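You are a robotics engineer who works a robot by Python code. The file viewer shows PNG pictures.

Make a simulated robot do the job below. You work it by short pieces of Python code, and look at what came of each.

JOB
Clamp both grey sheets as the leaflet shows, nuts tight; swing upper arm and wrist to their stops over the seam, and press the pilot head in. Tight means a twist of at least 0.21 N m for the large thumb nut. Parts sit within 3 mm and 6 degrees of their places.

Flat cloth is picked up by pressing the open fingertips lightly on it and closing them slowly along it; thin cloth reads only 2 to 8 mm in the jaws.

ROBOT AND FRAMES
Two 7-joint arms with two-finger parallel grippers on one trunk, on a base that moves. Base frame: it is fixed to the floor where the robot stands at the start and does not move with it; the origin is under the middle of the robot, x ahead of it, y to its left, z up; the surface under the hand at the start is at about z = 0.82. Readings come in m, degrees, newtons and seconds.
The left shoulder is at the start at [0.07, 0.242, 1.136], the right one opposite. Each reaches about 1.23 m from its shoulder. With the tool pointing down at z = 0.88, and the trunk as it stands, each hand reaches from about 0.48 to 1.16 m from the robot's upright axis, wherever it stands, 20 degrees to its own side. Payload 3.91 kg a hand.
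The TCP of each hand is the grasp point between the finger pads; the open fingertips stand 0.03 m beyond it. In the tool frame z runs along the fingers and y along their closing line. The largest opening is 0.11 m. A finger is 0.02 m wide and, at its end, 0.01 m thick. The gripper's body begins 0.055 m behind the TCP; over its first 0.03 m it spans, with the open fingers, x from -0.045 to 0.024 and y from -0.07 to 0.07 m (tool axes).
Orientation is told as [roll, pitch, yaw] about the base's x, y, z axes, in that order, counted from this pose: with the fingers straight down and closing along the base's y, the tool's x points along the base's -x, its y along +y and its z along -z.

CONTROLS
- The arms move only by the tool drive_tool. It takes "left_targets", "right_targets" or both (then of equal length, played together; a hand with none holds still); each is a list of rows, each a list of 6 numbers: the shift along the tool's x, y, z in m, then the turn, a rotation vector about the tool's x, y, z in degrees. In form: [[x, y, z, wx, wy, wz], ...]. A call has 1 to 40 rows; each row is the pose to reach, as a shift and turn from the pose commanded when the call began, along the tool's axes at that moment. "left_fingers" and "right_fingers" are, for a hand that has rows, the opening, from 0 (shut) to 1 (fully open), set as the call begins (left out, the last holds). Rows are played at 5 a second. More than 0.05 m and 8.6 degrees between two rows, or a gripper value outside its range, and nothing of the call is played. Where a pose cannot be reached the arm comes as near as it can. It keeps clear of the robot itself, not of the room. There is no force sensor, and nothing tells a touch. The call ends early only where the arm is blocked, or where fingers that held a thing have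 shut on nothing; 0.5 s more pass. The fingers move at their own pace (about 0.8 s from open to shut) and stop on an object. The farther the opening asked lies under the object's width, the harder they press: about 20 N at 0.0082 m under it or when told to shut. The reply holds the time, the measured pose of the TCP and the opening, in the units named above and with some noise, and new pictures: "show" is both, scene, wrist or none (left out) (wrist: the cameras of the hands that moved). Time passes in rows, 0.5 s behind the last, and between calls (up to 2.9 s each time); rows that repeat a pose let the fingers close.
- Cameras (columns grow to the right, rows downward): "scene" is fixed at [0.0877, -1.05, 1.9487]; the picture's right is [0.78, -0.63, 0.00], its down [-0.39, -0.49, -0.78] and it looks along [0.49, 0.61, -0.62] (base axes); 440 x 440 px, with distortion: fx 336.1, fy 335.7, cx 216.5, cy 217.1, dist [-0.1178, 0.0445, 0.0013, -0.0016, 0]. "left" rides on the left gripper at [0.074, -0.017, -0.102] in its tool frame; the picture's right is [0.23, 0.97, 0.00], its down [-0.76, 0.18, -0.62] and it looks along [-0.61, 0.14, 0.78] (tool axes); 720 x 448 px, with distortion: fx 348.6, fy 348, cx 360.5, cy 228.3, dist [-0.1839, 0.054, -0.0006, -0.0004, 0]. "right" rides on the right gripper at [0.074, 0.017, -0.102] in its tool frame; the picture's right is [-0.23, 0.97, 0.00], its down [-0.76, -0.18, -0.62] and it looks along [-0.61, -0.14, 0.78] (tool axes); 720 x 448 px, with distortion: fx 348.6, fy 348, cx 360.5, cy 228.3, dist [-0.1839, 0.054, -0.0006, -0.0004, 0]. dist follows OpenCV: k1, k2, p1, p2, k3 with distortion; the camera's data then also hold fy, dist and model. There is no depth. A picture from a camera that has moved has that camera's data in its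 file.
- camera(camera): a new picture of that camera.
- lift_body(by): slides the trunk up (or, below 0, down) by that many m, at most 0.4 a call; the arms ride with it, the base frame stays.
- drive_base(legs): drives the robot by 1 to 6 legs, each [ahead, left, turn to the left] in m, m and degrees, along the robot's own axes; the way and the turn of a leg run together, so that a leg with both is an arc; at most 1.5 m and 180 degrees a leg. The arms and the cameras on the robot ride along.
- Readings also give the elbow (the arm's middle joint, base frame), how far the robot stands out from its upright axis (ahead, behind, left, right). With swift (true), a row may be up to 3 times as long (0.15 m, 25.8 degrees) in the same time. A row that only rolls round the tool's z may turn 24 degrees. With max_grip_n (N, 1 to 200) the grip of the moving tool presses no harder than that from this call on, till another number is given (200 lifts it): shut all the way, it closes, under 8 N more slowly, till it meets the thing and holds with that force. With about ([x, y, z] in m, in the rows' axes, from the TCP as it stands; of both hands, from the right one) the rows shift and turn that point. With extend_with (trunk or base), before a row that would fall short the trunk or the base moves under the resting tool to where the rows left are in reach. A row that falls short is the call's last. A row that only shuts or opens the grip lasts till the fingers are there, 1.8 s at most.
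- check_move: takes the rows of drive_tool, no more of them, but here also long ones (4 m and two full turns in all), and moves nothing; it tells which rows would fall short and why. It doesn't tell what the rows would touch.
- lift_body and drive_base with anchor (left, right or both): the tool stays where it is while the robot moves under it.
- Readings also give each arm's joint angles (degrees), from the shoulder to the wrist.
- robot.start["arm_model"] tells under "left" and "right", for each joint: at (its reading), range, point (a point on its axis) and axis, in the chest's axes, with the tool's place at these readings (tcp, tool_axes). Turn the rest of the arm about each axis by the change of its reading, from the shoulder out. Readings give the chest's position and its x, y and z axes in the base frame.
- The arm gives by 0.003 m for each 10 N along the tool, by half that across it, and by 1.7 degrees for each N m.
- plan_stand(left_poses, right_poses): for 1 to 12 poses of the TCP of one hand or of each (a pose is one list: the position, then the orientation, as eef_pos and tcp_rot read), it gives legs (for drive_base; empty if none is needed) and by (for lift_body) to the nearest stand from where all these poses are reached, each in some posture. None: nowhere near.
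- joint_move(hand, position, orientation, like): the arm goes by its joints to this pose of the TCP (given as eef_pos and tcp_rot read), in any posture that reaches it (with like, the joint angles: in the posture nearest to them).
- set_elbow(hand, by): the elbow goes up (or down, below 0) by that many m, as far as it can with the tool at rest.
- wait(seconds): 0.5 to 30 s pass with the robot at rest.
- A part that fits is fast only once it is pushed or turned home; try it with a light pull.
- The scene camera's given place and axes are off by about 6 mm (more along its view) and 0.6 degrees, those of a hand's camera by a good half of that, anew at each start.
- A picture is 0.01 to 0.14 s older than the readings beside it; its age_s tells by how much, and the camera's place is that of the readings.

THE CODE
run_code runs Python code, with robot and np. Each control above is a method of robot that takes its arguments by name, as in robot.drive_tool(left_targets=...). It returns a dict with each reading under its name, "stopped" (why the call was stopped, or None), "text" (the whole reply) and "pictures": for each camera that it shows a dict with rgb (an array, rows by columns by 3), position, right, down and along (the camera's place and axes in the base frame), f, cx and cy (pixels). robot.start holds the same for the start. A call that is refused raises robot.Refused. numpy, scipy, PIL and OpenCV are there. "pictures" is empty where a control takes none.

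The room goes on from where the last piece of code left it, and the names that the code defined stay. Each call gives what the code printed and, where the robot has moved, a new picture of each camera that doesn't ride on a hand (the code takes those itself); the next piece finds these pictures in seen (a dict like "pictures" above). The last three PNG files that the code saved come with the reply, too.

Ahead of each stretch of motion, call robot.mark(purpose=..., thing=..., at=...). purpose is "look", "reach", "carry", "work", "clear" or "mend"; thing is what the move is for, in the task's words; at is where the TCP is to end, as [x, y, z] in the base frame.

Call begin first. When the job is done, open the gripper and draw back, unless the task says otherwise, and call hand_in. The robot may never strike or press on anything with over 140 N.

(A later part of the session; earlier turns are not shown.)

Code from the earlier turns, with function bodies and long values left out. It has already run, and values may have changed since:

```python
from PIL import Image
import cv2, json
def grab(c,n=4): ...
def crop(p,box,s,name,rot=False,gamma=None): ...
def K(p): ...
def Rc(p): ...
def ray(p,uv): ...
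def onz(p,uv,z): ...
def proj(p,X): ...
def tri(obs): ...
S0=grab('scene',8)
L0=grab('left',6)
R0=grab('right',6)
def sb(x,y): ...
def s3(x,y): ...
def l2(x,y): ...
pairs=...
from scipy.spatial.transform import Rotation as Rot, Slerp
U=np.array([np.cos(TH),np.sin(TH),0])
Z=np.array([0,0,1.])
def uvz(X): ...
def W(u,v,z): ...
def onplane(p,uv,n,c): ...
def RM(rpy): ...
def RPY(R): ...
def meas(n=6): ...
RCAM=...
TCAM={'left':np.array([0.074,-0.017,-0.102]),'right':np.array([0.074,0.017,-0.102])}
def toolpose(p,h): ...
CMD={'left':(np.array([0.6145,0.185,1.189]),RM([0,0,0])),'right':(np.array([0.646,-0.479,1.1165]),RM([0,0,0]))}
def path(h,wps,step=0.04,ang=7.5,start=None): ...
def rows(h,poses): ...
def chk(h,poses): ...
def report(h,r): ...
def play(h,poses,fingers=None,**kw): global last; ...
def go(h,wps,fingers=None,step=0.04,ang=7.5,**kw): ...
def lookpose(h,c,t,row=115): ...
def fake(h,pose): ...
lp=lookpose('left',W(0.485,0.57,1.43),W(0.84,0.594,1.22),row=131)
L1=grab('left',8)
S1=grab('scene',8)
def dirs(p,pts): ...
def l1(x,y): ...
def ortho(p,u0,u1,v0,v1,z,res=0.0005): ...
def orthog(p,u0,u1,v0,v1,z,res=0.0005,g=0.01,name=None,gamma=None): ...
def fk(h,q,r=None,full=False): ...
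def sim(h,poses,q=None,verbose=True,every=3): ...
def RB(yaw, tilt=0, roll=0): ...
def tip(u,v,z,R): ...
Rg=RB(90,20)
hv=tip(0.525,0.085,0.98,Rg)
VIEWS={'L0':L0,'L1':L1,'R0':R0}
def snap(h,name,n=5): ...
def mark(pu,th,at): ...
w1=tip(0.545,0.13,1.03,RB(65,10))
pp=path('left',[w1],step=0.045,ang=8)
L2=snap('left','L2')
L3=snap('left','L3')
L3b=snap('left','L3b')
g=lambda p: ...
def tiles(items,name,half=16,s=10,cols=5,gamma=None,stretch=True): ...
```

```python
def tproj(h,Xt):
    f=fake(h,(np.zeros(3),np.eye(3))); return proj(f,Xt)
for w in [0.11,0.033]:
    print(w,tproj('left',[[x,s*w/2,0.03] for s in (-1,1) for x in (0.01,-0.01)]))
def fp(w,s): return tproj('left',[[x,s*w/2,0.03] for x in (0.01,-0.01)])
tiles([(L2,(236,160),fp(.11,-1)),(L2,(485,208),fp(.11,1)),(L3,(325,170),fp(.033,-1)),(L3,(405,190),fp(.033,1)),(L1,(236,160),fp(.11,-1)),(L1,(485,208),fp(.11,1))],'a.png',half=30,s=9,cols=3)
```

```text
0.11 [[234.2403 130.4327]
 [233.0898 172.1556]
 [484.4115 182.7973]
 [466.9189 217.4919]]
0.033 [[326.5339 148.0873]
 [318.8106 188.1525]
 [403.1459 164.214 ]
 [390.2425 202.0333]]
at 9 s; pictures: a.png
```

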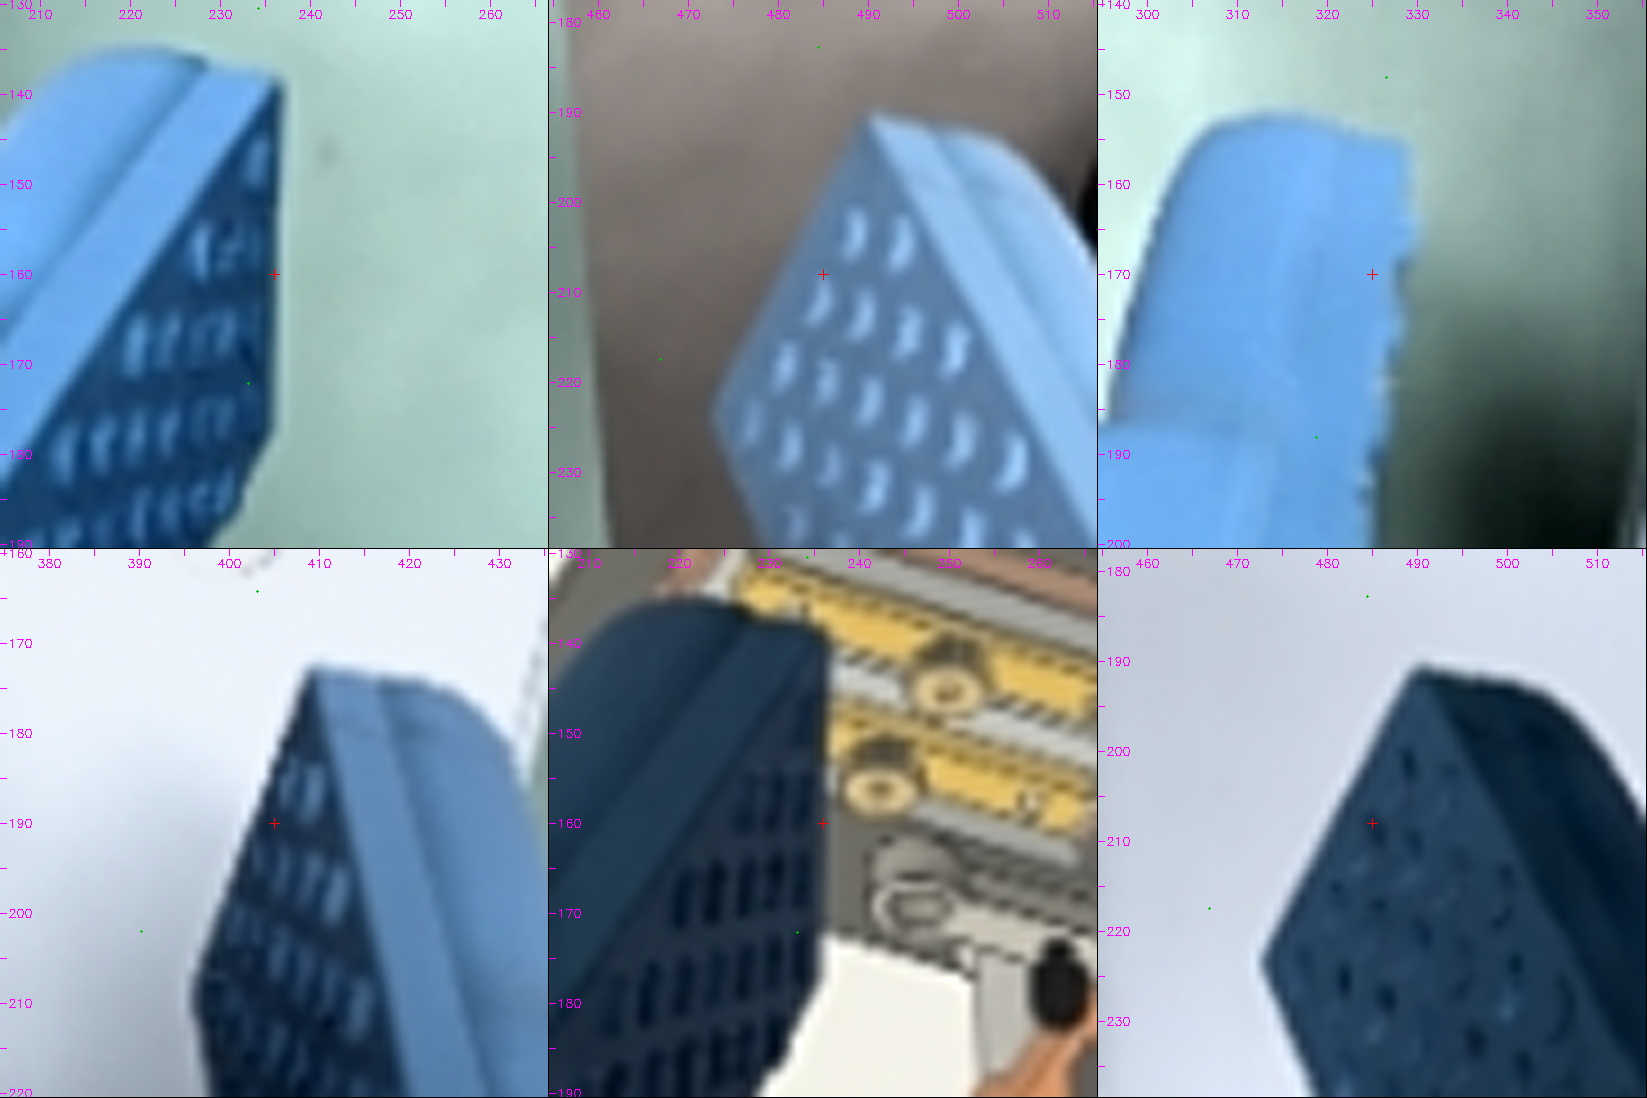

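```python
from scipy.optimize import least_squares
L0['hand']='left';R0['hand']='right'
L0['cmd']=(np.array([0.6145,0.185,1.189]),RM([0,0,0]));R0['cmd']=(np.array([0.646,-0.479,1.1165]),RM([0,0,0]))
for h,p in [('left',L0),('right',R0)]: p['read']=(np.array(robot.start[h+'_eef_pos']),RM(robot.start[h+'_tcp_rot']))
def pj(c):
    c=np.atleast_2d(c); x=c[:,0]/c[:,2]; y=c[:,1]/c[:,2]; r2=x*x+y*y; k1,k2,p1,p2,_=L0['dist']; f=1+k1*r2+k2*r2*r2
    return np.stack([(x*f+2*p1*x*y+p2*(r2+2*x*x))*L0['f']+L0['cx'],(y*f+p1*(r2+2*y*y)+2*p2*x*y)*L0['fy']+L0['cy']],1)
FING={'left':[(.11,-1,1,(236.8,138.0)),(.11,-1,-1,(235.8,177.5)),(.11,1,1,(490.2,190.2)),(.11,1,-1,(472.5,223.5)),(.033,-1,1,(329,155.3)),(.033,1,1,(409,172.3)),(.033,1,-1,(395.8,209))],'right':[]}
OBS={'L0':{'FL':(386.9,26.9),'BL':(383.5,135.3),'FR':(204.5,34.2),'pFL':(342.6,54.8),'pBL':(344.3,105.2),'sF':(291.3,56.8),'sB':(295.6,106.7),'pFR':(240.5,59.3),'pBR':(248.5,107.6),'cFL':(372.9,27.3),'cFR':(214.2,34.0)},
'L2':{'FL':(260.5,63.6),'BL':(127.3,105.2),'pFL':(200.5,11.0),'pBL':(134.8,33.7),'cFL':(252.0,44.3),'cBL':(136.4,82.0),'aM':(387.6,30.7),'aL':(398.9,96.9),'acL':(433.6,121.0),'afL':(380.8,136.9)},
'L3':{'FL':(231.3,125.5),'BL':(37.5,93.2),'pFL':(181.8,30.0),'pBL':(79.9,12.7),'cFL':(230.0,99.8),'cBL':(60.8,72.8),'aR':(420.0,69.7),'aM':(400.0,155.3),'aL':(380.4,234.3),'acR':(470.9,37.3),'afR':(398.1,8.2),'afL':(340.5,274.5)}}
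def prior(p):
    h=p['hand']; t,R=toolpose(p,h)
    return (t*0.4+p['read'][0]*0.4+p['cmd'][0]*0.2),Rot.from_matrix([R,p['read'][1],p['cmd'][1]]).mean([.4,.4,.2]).as_matrix()
CAL={h:(TCAM[h].copy(),RCAM[h].copy()) for h in RCAM}
PT={}; POSE={}
def cam(p,pose=None):
    if isinstance(p,str): pose=pose or POSE.get(p); p=VIEWS[p]
    h=p['hand']; t,R=pose or prior(p); Rm=R@CAL[h][1]; q=dict(p); q.update(position=t+R@CAL[h][0],right=Rm[:,0],down=Rm[:,1],along=Rm[:,2]); return q
def extra(Pu):
    e=[]
    for grp in [['FL','BL','FR'],['pFL','pBL','pFR','pBR'],['cFL','cBL','cFR','cBR'],['sF','sB'],['aR','aM','aL'],['afL','afR'],['acL','acR'],['bR','bM','bL'],['bfL','bfR'],['bcL','bcR'],['yL','yM','yR']]:
        g_=[k for k in grp if k in Pu]
        for k in g_[1:]: e.append((Pu[k][2]-Pu[g_[0]][2])/0.0002)
    for s,a,b in [('sF','pFL','pFR'),('sB','pBL','pBR'),('aM','aL','aR'),('bM','bL','bR'),('yM','yL','yR')]:
        if s in Pu and a in Pu and b in Pu: e+=list((Pu[s]-(Pu[a]+Pu[b])/2)[:2]/0.0002)
    e+=list((Pu['pFL']-Pu['pFR']-Pu['pBL']+Pu['pBR'])[:2]/0.0002)
    for a,b,d in DIST:
        if a in Pu and b in Pu: e.append((np.linalg.norm(Pu[a]-Pu[b])-d)/0.0002)
    return e
DIST=[]
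def BA(show=True):
    vs=list(OBS); ks=sorted({k for v in vs for k in OBS[v]}); pri={v:prior(VIEWS[v]) for v in vs}
    for k in ks:
        if k not in PT:
            v=[v for v in vs if k in OBS[v]][-1]; PT[k]=onz(cam(v),OBS[v][k],0.84)
    x0=np.r_[np.zeros(14+6*len(vs)),np.concatenate([PT[k] for k in ks])]
    def un(x):
        cal={h:(TCAM[h]+x[6*i:6*i+3],RCAM[h]@Rot.from_rotvec(x[6*i+3:6*i+6]).as_matrix()) for i,h in enumerate(['left','right'])}
        po={v:(pri[v][0]+x[14+6*i:17+6*i],Rot.from_rotvec(x[17+6*i:20+6*i]).as_matrix()@pri[v][1]) for i,v in enumerate(vs)}
        o=14+6*len(vs); return cal,po,{k:x[o+3*i:o+3*i+3] for i,k in enumerate(ks)}
    def res(x,det=False):
        cal,po,pt=un(x); e=[];D={}
        for i in range(2): e+=list(x[6*i:6*i+3]/0.003)+list(x[6*i+3:6*i+6]/np.radians(0.35))
        e+=[x[12]/0.001,x[13]/0.001]
        for h in FING:
            for w,s,a,uv in FING[h]:
                d=pj((np.array([a*(0.0096+x[12]),s*(w/2+0.0005+x[13]),0.03])-cal[h][0])@cal[h][1])[0]-uv; e+=list(d/0.7); D[(h,w,s,a)]=d
        for i,v in enumerate(vs):
            e+=list(x[14+6*i:17+6*i]/0.0009)+list(x[17+6*i:20+6*i]/np.radians(0.15))
            h=VIEWS[v]['hand']; t,R=po[v]; kk=list(OBS[v])
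            d=pj((np.array([pt[k] for k in kk])-t-R@cal[h][0])@(R@cal[h][1]))-np.array([OBS[v][k] for k in kk]); e+=list(d.ravel()/0.35)
            for k,dd in zip(kk,d): D[(v,k)]=dd
        e+=extra(pt)
        return D if det else np.array(e)
    s=least_squares(res,x0,x_scale=1e-3,loss='soft_l1',f_scale=2.5)
    cal,po,pt=un(s.x); CAL.update(cal);POSE.update(po);PT.update(pt)
    sd=np.sqrt(np.diag(np.linalg.pinv(s.jac.T@s.jac)))
    D=res(s.x,True); print('cost',round(s.cost,1),'big',{k:np.round(d,1) for k,d in D.items() if np.abs(d).max()>0.8})
    for i,h in enumerate(['left','right']): print(h,np.round(s.x[6*i:6*i+3]*1000,2),np.round(np.degrees(s.x[6*i+3:6*i+6]),2))
    if show:
        print('finger',s.x[12:14]*1000)
        for i,v in enumerate(vs): print(v,np.round(uvz(s.x[14+6*i:17+6*i])*1000,1),np.round(np.degrees(s.x[17+6*i:20+6*i]),2),'true-cmd',np.round(uvz(po[v][0]-VIEWS[v]['cmd'][0])*1000,1))
        o=14+6*len(vs)
        for i,k in enumerate(ks):
            if show is True or k in show: print(k,uvz(pt[k]),np.round(sd[o+3*i:o+3*i+3]*1000,1))
BA()
```

```text
cost 6.1 big {}
left [ 1.53 -2.22  1.89] [ 0.11 -0.04  0.03]
right [-0.  0.  0.] [-0.  0.  0.]
finger [0.0984 0.1796]
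L0 [ 0.4  0.2 -0. ] [ 0.04 -0.03  0.02] true-cmd [0.1 0.5 0. ]
L2 [-0.3  0.  -0. ] [0.01 0.06 0.02] true-cmd [-2.7 -0.6  0.9]
L3 [-0.1 -0.3  0. ] [-0.02 -0.06 -0.06] true-cmd [ 0.6  0.9 -0.2]
BL [0.7574 0.0709 0.8349] [2.4 1.4 4.2]
FL [0.6159 0.0709 0.8349] [1.  1.  4.2]
FR [ 0.6165 -0.1525  0.8349] [1.7 1.7 4.2]
aL [0.4983 0.1288 0.8342] [1.3 1.2 4.4]
aM [0.4981 0.0688 0.8342] [1.1 0.8 4.4]
aR [0.498  0.0088 0.8342] [1.  1.2 4.4]
acL [0.4554 0.1746 0.7695] [1.2 1.2 0.3]
acR [ 0.4472 -0.0402  0.7695] [1.  1.2 0.3]
afL [0.5232 0.1591 0.8503] [1.1 1.6 4. ]
afR [ 0.5235 -0.0216  0.8503] [0.8 1.4 4. ]
cBL [0.7298 0.0542 0.8485] [2.4 1.2 4.2]
cFL [0.6151 0.0537 0.8485] [1.1 0.9 4.2]
cFR [ 0.6155 -0.1346  0.8485] [1.6 1.7 4.2]
pBL [0.7032 0.0192 0.8674] [1.7 0.9 3.4]
pBR [ 0.7036 -0.1007  0.8674] [2.  1.2 3.4]
pFL [0.6432 0.0191 0.8674] [1.2 0.8 3.4]
pFR [ 0.6436 -0.1008  0.8674] [1.5 1.2 3.4]
sB [ 0.7035 -0.0408  0.8688] [1.9 1.  3.7]
sF [ 0.6434 -0.0407  0.8688] [1.4 0.9 3.7]
at 9 s; pictures: none, as the robot has not moved
```

```python
DIST=[('pFL','pFR',0.12),('pBL','pBR',0.12),('pFL','pBL',0.06),('aL','aR',0.12),('bL','bR',0.12),('yL','yR',0.12)]
del OBS['L2']['acL'], OBS['L3']['acR']
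BA(show=['aM','afL','afR','sB','pBL','cBL'])
print(uvz(onz(cam('L3'),(470.9,37.3),PT['aM'][2])))
Rg=RB(90,15)
ga=tip(0.5233,0.077,0.8392,Rg)
mark('reach','grey sheet',ga[0])
go('left',[tip(0.5233,0.077,0.865,Rg),ga+(0.013,)],fingers=0.2,step=0.03)
L4=snap('left','L4'); crop(L4,(200,0,560,300),4,'a.png')
print(proj(cam('L4'),[PT[k] for k in ['aR','aM','aL']]))
```

```text
cost 6.1 big {}
left [ 1.52 -2.24  1.9 ] [ 0.11 -0.03  0.03]
right [-0.  0.  0.] [-0. -0.  0.]
finger [0.0978 0.1787]
L0 [0.3 0.2 0. ] [ 0.04 -0.03  0.01] true-cmd [0.1 0.5 0.1]
L2 [-0.3  0.  -0. ] [0.01 0.06 0.02] true-cmd [-2.7 -0.6  0.8]
L3 [-0.1 -0.3  0. ] [-0.02 -0.06 -0.06] true-cmd [ 0.6  0.9 -0.3]
aM [0.4981 0.0688 0.8342] [0.8 0.8 1.4]
afL [0.5231 0.1591 0.8503] [0.9 1.2 2.6]
afR [ 0.5235 -0.0216  0.8503] [0.8 1.2 2.7]
cBL [0.7299 0.0542 0.8484] [1.7 1.  2.6]
pBL [0.7033 0.0192 0.8673] [0.8 0.9 1.6]
sB [ 0.7035 -0.0408  0.8687] [0.9 0.9 2. ]
[ 0.4687 -0.0214  0.8342]
t 10.4 stopped None uvz [0.5228 0.088  0.8692] rot [0.2, 15.1, 103.1] err mm [-0.5  3.3  1. ] deg [-0.14  0.17 -0.15] w 0.0218 q [82.5, 67.2, -94.4, 142.4, -100.5, 70.2, -1.3] elbow [0.47   0.639  1.1033] chest z 1.1367
L4 cam-derived minus cmd mm [-1.8  4.4  0.9] [-0.13  0.31 -0.1 ]
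[[459.025   29.1101]
 [421.443  166.5469]
 [388.19   279.364 ]]
at 10 s; pictures: scene, a.png
```

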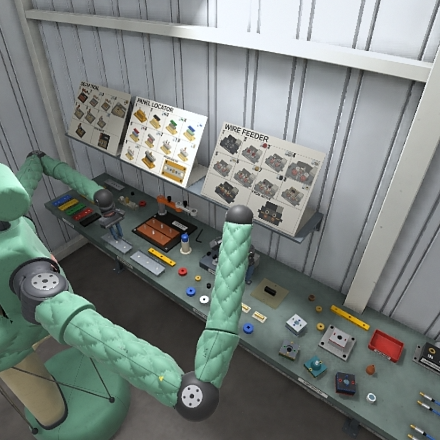

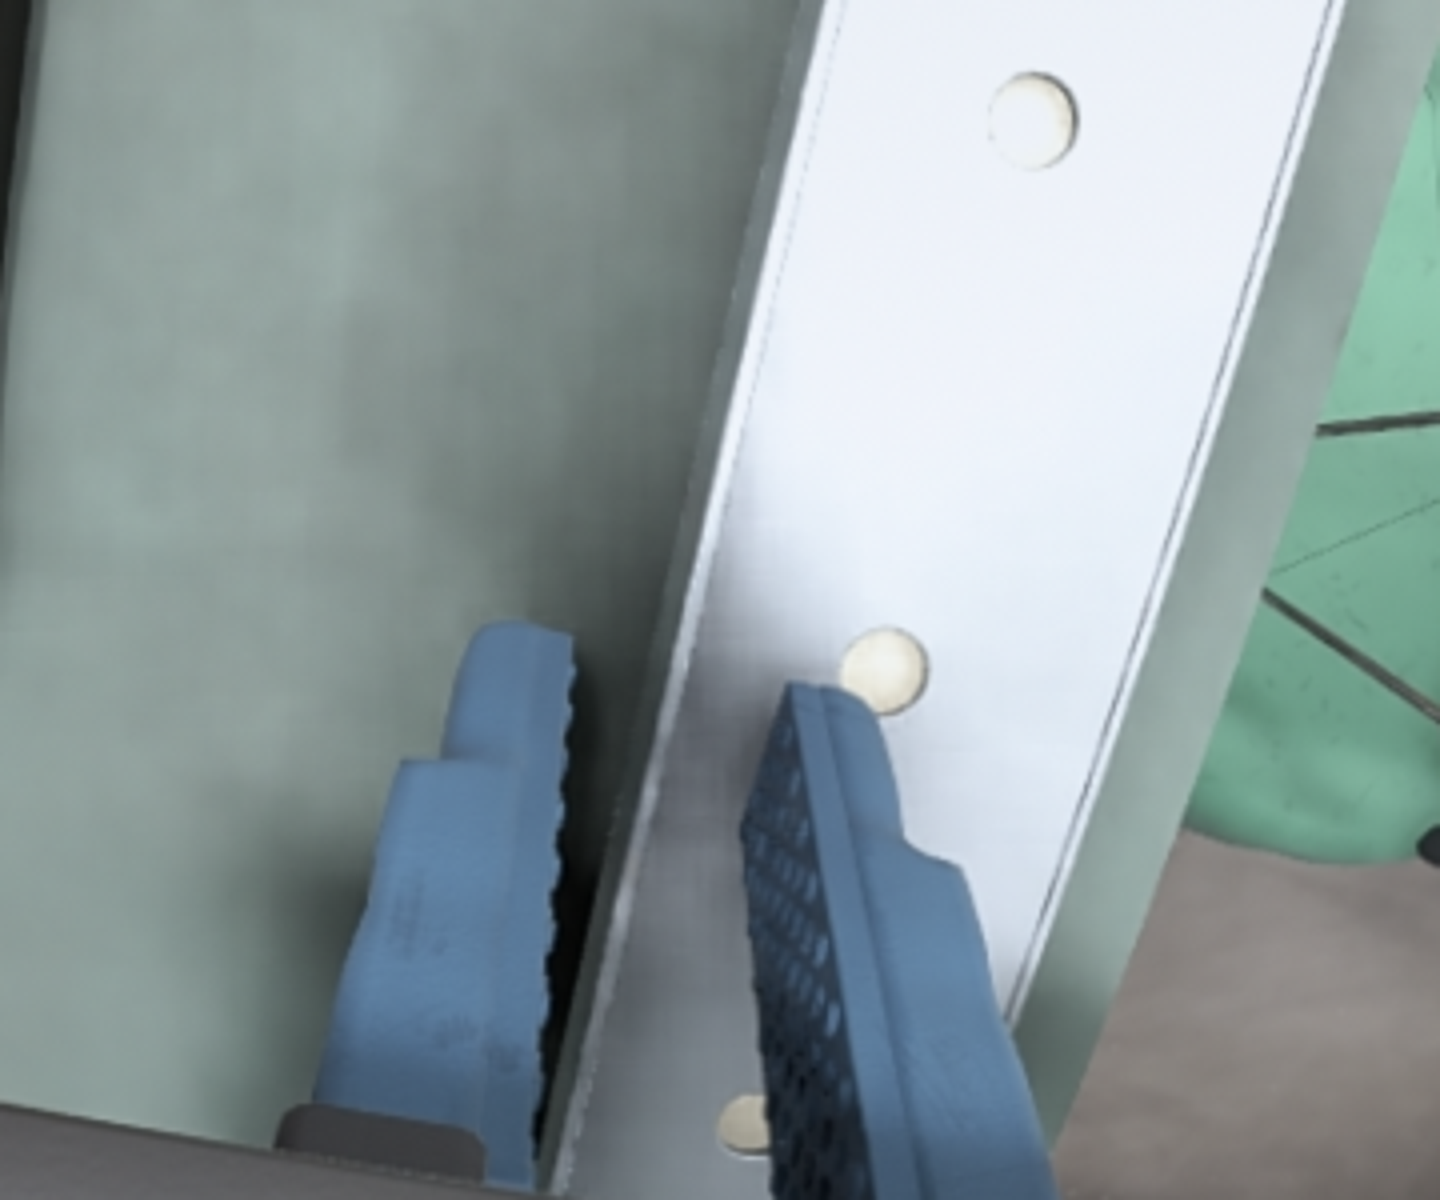

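```python
from scipy.ndimage import map_coordinates
def fitcirc(p,C,r,n=Z,search=0.0012,arc=None,sign=0,iters=3,fixr=False):
    # circle edge fit in the plane through C with normal n; returns centre, radius, edge pixels
    n=np.array(n)/np.linalg.norm(n); a=U-n*(U@n); a/=np.linalg.norm(a); b=np.cross(n,a); img=p['rgb'].astype(float); C=np.array(C,float)
    th=np.radians(np.arange(0,360,6) if arc is None else np.arange(arc[0],arc[1],5))
    for it in range(iters):
        rr=np.linspace(r-search,r+search,41); E=[];Wt=[]
        for t in th:
            d=a*np.cos(t)+b*np.sin(t); px=proj(p,C+rr[:,None]*d)
            if px.min()<0 or px[:,0].max()>719 or px[:,1].max()>447: continue
            pr=np.stack([map_coordinates(img[:,:,c],[px[:,1],px[:,0]],order=1) for c in range(3)],1)
            gr=np.gradient(cv2.GaussianBlur(pr,(1,9),2.5),axis=0)
            m=np.linalg.norm(gr,axis=1) if sign==0 else np.maximum(sign*gr.sum(1),0)
            i=m.argmax()
            if 1<i<39:
                w_=np.where(m>0.7*m[i],m,0)*(np.abs(np.arange(41)-i)<9); E.append((rr@w_/w_.sum())*np.array([np.cos(t),np.sin(t)])); Wt.append(m[i])
        E=np.array(E);Wt=np.minimum(np.array(Wt)/np.median(Wt),1)
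        s=least_squares(lambda x:Wt*(np.linalg.norm(E-x[:2],axis=1)-(r if fixr else x[2]))/1e-4,[0,0,r],loss='cauchy',x_scale=1e-3)
        pts=C+E[:,:1]*a+E[:,1:]*b
        C=C+a*s.x[0]+b*s.x[1]; r=r if fixr else s.x[2]; search*=0.75
    return C,r,proj(p,pts)
c4=cam('L4'); its=[];OBS['L4']={}
for k in ['aR','aM']:
    C,r_,e=fitcirc(c4,PT[k],0.0048); OBS['L4'][k]=tuple(proj(c4,C)[0]); its.append((L4,OBS['L4'][k],e)); print(k,uvz(C),r_)
BA(show=['aM'])
play('left',[CMD['left']],fingers=0)
L5=snap('left','L5'); crop(L5,(200,0,560,300),4,'a.png')
c5=cam('L5');H5={}
for k in ['aR','aM']:
    C,r_,e=fitcirc(c5,PT[k],0.0048,search=0.002); H5[k]=proj(c5,C)[0]; its.append((L5,H5[k],e)); print(k,uvz(C),r_,H5[k],OBS['L4'][k])
tiles(its,'b.png',half=18,cols=4)
```

```text
aR [0.4985 0.0093 0.8342] 0.004974908620300682
aM [0.4981 0.0692 0.8342] 0.005084122126936944
cost 6.8 big {}
left [ 1.56 -2.27  1.91] [ 0.1  -0.02  0.04]
right [-0. -0. -0.] [-0.  0. -0.]
finger [0.1011 0.1828]
L0 [0.3 0.3 0. ] [ 0.05 -0.02  0.02] true-cmd [0.1 0.6 0. ]
L2 [-0.2  0.1  0. ] [0.02 0.06 0.04] true-cmd [-2.7 -0.5  0.9]
L3 [-0.  -0.1  0. ] [ 0.   -0.06 -0.03] true-cmd [ 0.7  1.  -0.3]
L4 [-0.1 -0.3 -0. ] [-0.02 -0.   -0.06] true-cmd [-1.   2.8  0.7]
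aM [0.4981 0.0689 0.8343] [0.6 0.6 1.2]
t 11.2 stopped None uvz [0.5227 0.0877 0.8693] rot [-0.1, 14.8, 103.1] err mm [-0.6  3.   1.1] deg [ 0.22 -0.05 -0.07] w 0.0017 q [82.6, 67.0, -94.4, 142.5, -101.0, 70.6, -0.9] elbow [0.47  0.634 1.102] chest z 1.1367
L5 cam-derived minus cmd mm [-2.2  2.4  1.1] [ 0.3   0.09 -0.09]
aR [0.4969 0.0084 0.8342] 0.004967476332662963 [461.5965  30.6077] (np.float64(457.76708467807885), np.float64(29.892742718155205))
aM [0.4966 0.0684 0.8343] 0.005051185077098051 [424.1234 168.1501] (np.float64(421.11574078372126), np.float64(167.556721398072))
at 11 s; pictures: scene, a.png, b.png
```

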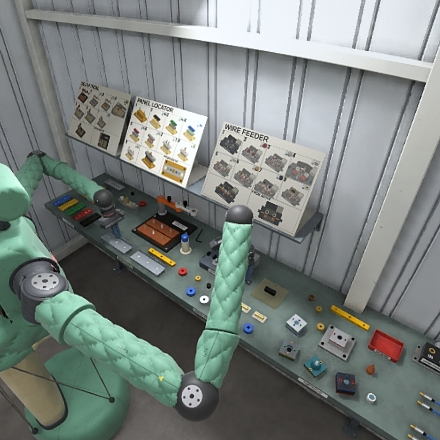

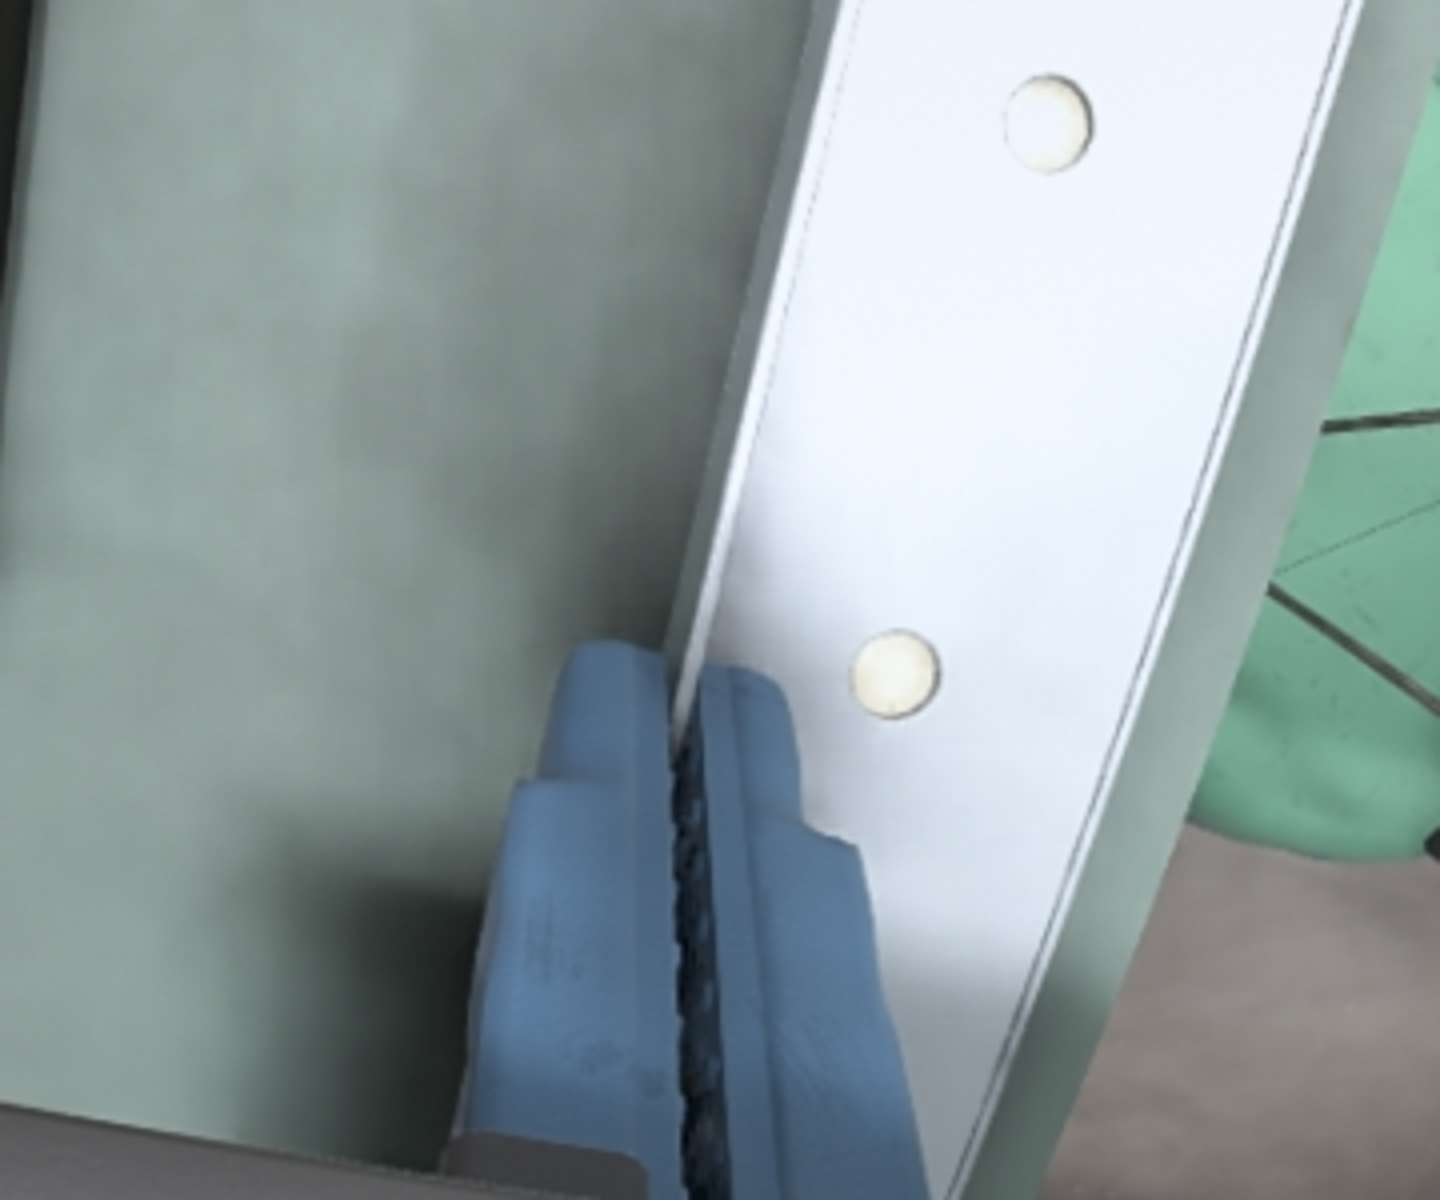

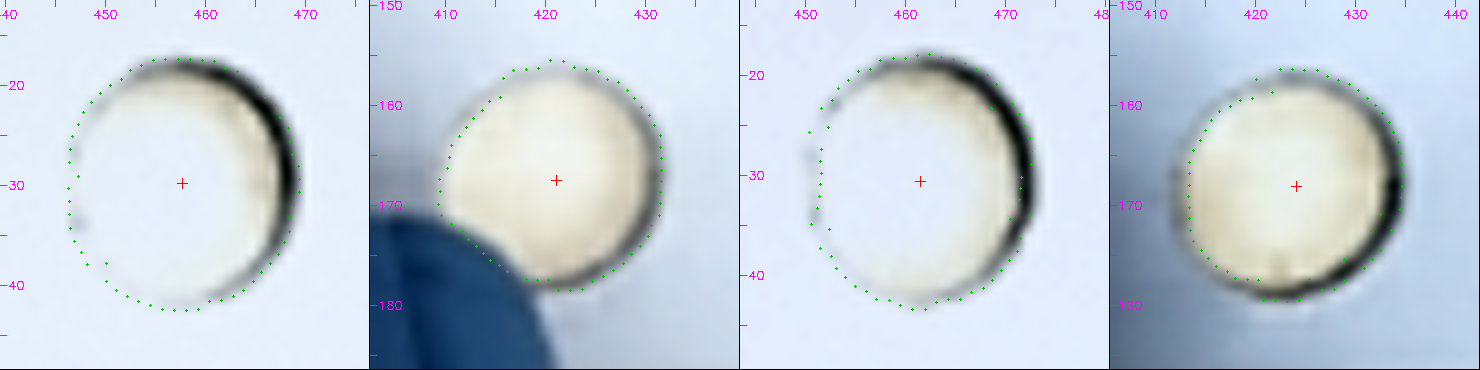

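```python
def intool(c,X):
    h=c['hand']; R=Rc(c)@CAL[h][1].T; t=c['position']-R@CAL[h][0]; return R.T@(X-t)
HA={k:intool(c5,onz(c5,H5[k],0.8343)) for k in H5}; print(HA)
ct=cam(L5,(np.zeros(3),np.eye(3)))
for a in [(242,525),(1203,661),(135,685),(1292,810),(165,715),(1250,820)]: print(a,onplane(ct,l2(*a),np.array([1.,0,0]),0.024),onplane(ct,l2(*a),Z,-0.055))
c0=cam('L0')
# recalibrate the scene camera against known points
sp={'FL':sb(449,448),'FR':sb(731,617),'BL':sb(630,324),'cFL':sb(466,438),'cFR':sb(706,591),'cBL':sb(620,341),'aM':sb(287,557),'aL':sb(216,511),'aR':sb(358,604)}
Xs=[PT[k] for k in sp]+[W(0.571,-0.383,0.83),W(0.7455,-0.879,0.83),onz(c0,(663.3,145.5),0.832)]; us=list(sp.values())+[sb(1017,878),s3(957,926),s3(309,563)]
def scam(x,p=S0):
    q=dict(p); Rm=Rot.from_rotvec(x[3:]).as_matrix()@Rc(S0); q.update(position=S0['position']+x[:3],right=Rm[:,0],down=Rm[:,1],along=Rm[:,2]); return q
s=least_squares(lambda x:np.r_[(proj(scam(x),Xs)-us).ravel()/0.4,x[:3]/0.008,x[3:]/0.01],np.zeros(6),x_scale=1e-3); SX=s.x; print(SX,np.round(proj(scam(SX),Xs)-us,1).tolist())
SC=scam(SX)
for k in ['post','elbow','knob1','knob2','head']:
    X,e=tri([(SC,sb(*pairs[k][0])),(c0,l2(*pairs[k][1]))]); print(k,uvz(X),e)
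X,e=tri([(cam('L2'),l2(-2,265)),(c0,l2(756,408))]); print(uvz(X),e)
orthog(c0,0.74,0.86,-0.16,0.11,0.94,0.0002,0.01,'a.png');
crop(L0,(200,140,410,245),7,'b.png',rot=True)
S2=grab('scene',6); crop(S2,(80,165,140,255),12,'c.png')
```

```text
{'aR': array([0.067 , 0.0252, 0.0536]), 'aM': array([0.009 , 0.0255, 0.0383])}
(242, 525) [ 0.024  -0.0539 -0.0569] [ 0.0217 -0.0554 -0.055 ]
(1203, 661) [ 0.024   0.0526 -0.056 ] [ 0.0228  0.0543 -0.055 ]
(135, 685) [ 0.024  -0.0535 -0.0747] [-0.016  -0.0801 -0.055 ]
(1292, 810) [ 0.024   0.0531 -0.0747] [-0.0161  0.1094 -0.055 ]
(165, 715) [ 0.024  -0.05   -0.0766] [-0.0233 -0.0783 -0.055 ]
(1250, 820) [ 0.024   0.0465 -0.076 ] [-0.0208  0.1035 -0.055 ]
[-0.0015  0.0015 -0.004  -0.0046 -0.0078 -0.0052] [[0.1, -0.2], [0.3, -0.1], [0.0, 0.0], [-0.1, 0.3], [-0.0, -0.8], [-0.7, -0.1], [0.2, 0.2], [0.4, 0.2], [0.3, 0.3], [-0.7, 0.2], [0.2, 0.1], [0.1, -0.1]]
post [0.8022 0.0594 0.9412] [array([-0.2,  0.2]), array([-0.3,  1.3])]
elbow [ 0.8037 -0.0705  0.957 ] [array([-0.1,  0.1]), array([-0.1,  0.4])]
knob1 [ 0.8006 -0.0048  0.9667] [array([-0.1,  0.2]), array([-0.2,  1. ])]
knob2 [ 0.802  -0.1139  0.9851] [array([-0.2,  0.3]), array([-0.2,  1.5])]
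head [ 0.6731 -0.223   0.9131] [array([-0.,  0.]), array([ 0. , -0.1])]
[0.8131 0.0615 0.9228] [array([-0.3, -0.9]), array([0.5, 0.2])]
at 11 s; pictures: a.png, b.png, c.png
```

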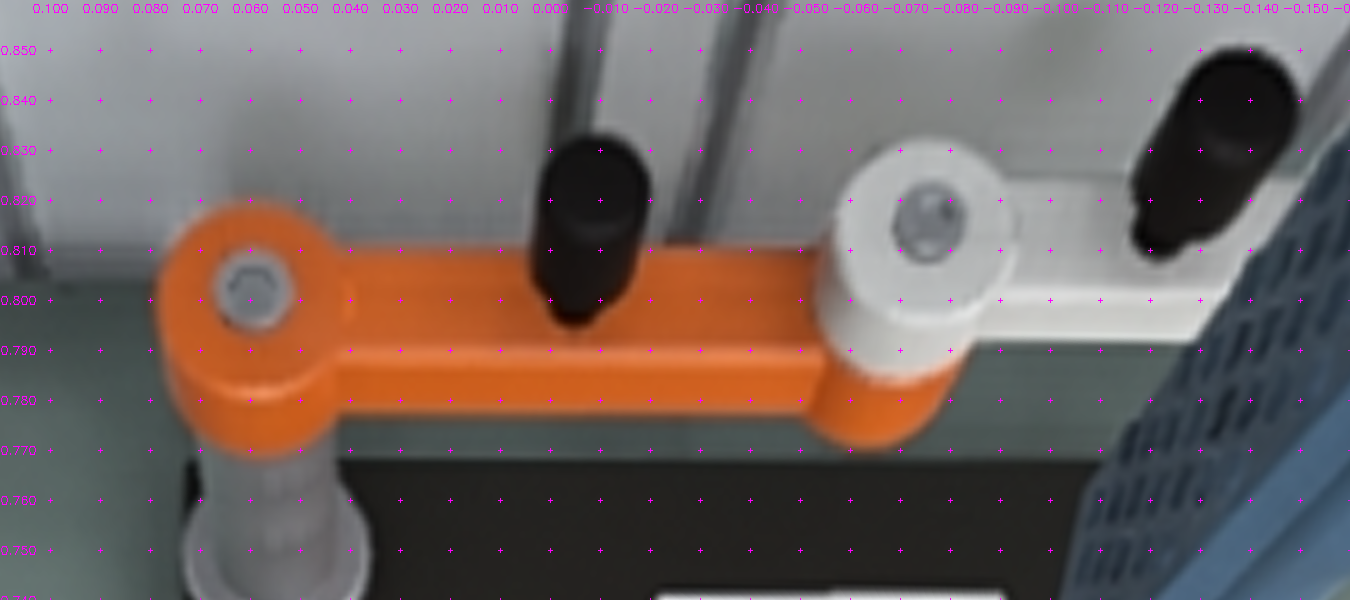

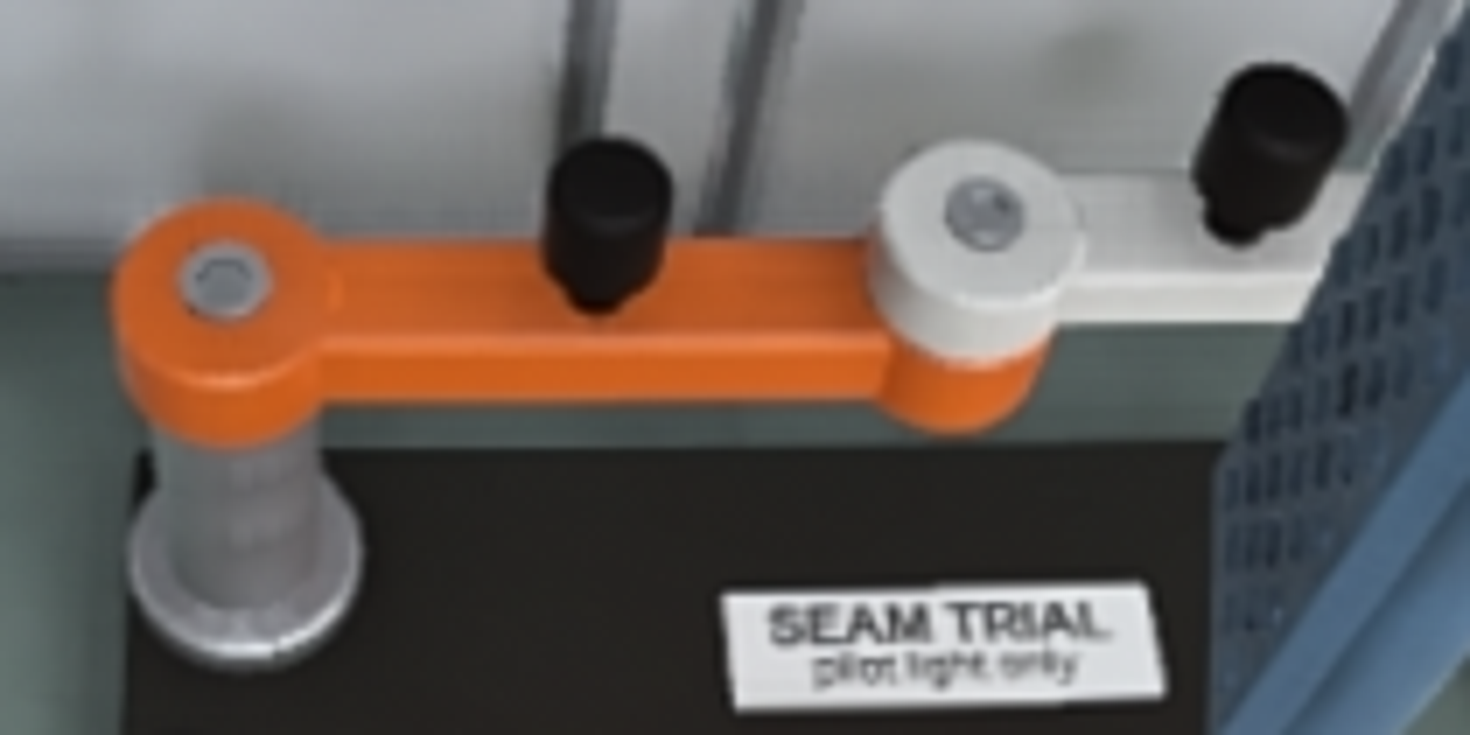

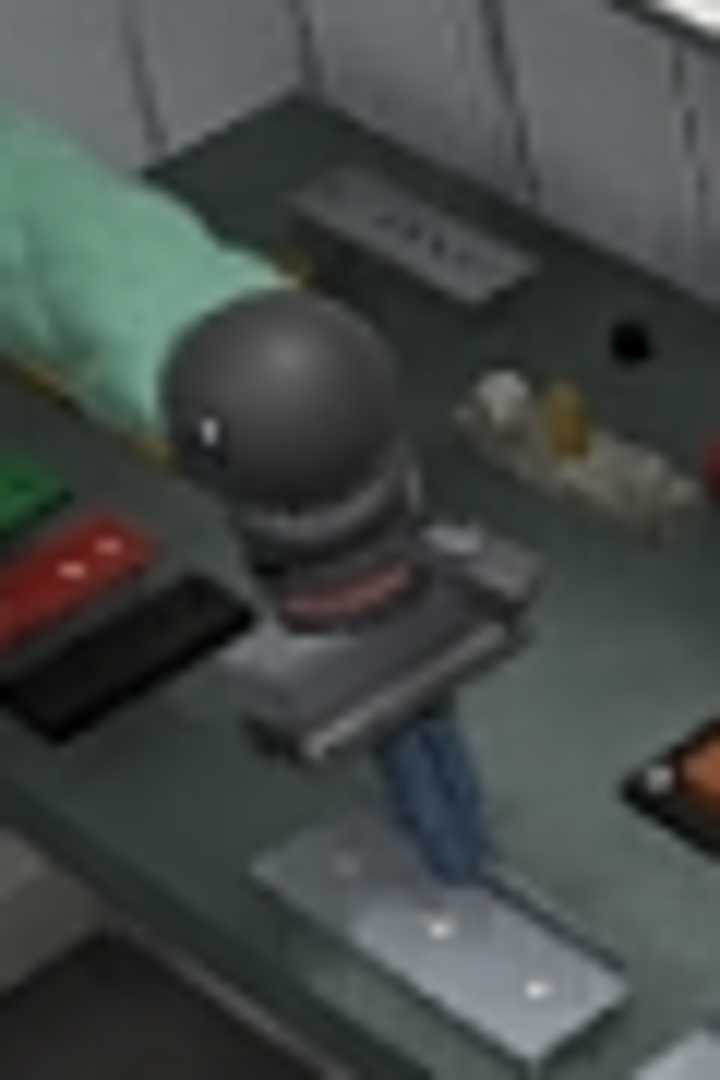

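```python
S1c=scam(SX,S1); c1=cam('L1')
tiles([(S1,(67,134)),(S1,(117,157)),(S1,(121,159)),(L1,l1(637,979)),(L0,l2(1375,553)),(L0,l2(1268,553))],'a.png',half=20,cols=3)
crop(L0,(560,230,720,320),9,'b.png')
crop(S1,(255,195,345,260),14,'c.png')
def placepose(Xt,target,R): return (target-R@Xt,R)
hv=placepose(HA['aM'],W(0.7035,-0.0408,0.881),Rg)
up=(CMD['left'][0]+Z*0.03,Rg,0.015)
mid=(CMD['left'][0]+W(0.025,-0.012,0.05),Rg)
pp=path('left',[up,mid,hv],step=0.03); sim('left',pp,every=2); print(uvz(hv[0]))
```

```text
Traceback (most recent call last):
  File "code18", line 2, in <module>
    S1c=scam(SX,S1); c1=cam('L1')
                        ~~~^^^^^^
  File "code14", line 20, in cam
    h=p['hand']; t,R=pose or prior(p); Rm=R@CAL[h][1]; q=dict(p); q.update(position=t+R@CAL[h][0],right=Rm[:,0],down=Rm[:,1],along=Rm[:,2]); return q
      ~^^^^^^^^
KeyError: 'hand'
at 11 s; pictures: none, as the robot has not moved
```

```python
L1['hand']='left';L1['cmd']=lp;L1['read']=(np.array([0.4559,0.7027,1.3962]),RM([9.7,-35.4,0.9]))
S1c=scam(SX,S1); c1=cam('L1')
tiles([(S1,(67,134)),(S1,(117,157)),(S1,(121,159)),(L1,l1(637,979)),(L0,l2(1375,553)),(L0,l2(1268,553))],'a.png',half=20,cols=3)
crop(L0,(560,230,720,320),9,'b.png')
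crop(S1,(255,195,345,260),14,'c.png')
def placepose(Xt,target,R): return (target-R@Xt,R)
hv=placepose(HA['aM'],W(0.7035,-0.0408,0.881),Rg)
up=(CMD['left'][0]+Z*0.03,Rg,0.015)
mid=(CMD['left'][0]+W(0.025,-0.012,0.05),Rg)
pp=path('left',[up,mid,hv],step=0.03); sim('left',pp,every=2); print(uvz(hv[0]))
for o in [[(S1c,s3(202,402)),(c1,l1(637,979))],[(S1c,(117,157)),(c0,l2(1375,553))],[(S1c,(121,159)),(c0,l2(1268,553))]]:
    X,e=tri(o); print(uvz(X),e)
```

```text
1 q [ 85.  66. -93. 142. -97.  72.  -1.] elbow [0.477 0.631 1.112] wrist [0.523 0.134 1.082] res 0.0
3 q [ 86.  64. -91. 139. -94.  73.  -2.] elbow [0.491 0.619 1.12 ] wrist [0.548 0.122 1.102] res 0.0
5 q [ 87.  60. -91. 132. -93.  73.  -5.] elbow [0.521 0.589 1.119] wrist [0.6   0.095 1.101] res 0.0
7 q [ 87.  55. -91. 124. -91.  73.  -8.] elbow [0.548 0.557 1.118] wrist [0.651 0.068 1.1  ] res 0.0
9 q [ 87.  51. -91. 117. -90.  74. -11.] elbow [0.572 0.524 1.117] wrist [0.703 0.041 1.1  ] res 0.0
10 q [ 87.  49. -90. 113. -90.  74. -13.] elbow [0.584 0.506 1.116] wrist [0.729 0.027 1.099] res 0.0
[ 0.729  -0.0221  0.9157]
[0.6859 0.642  1.177 ] [array([ 0.1, -0.2]), array([ 0.3, -1.4])]
[1.1073 0.8341 0.7901] [array([-0.3, -0.6]), array([-2. , -1.4])]
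[0.7263 0.2344 1.1364] [array([ 0.1, -0.3]), array([-0.2, -2.3])]
at 11 s; pictures: a.png, b.png, c.png
```

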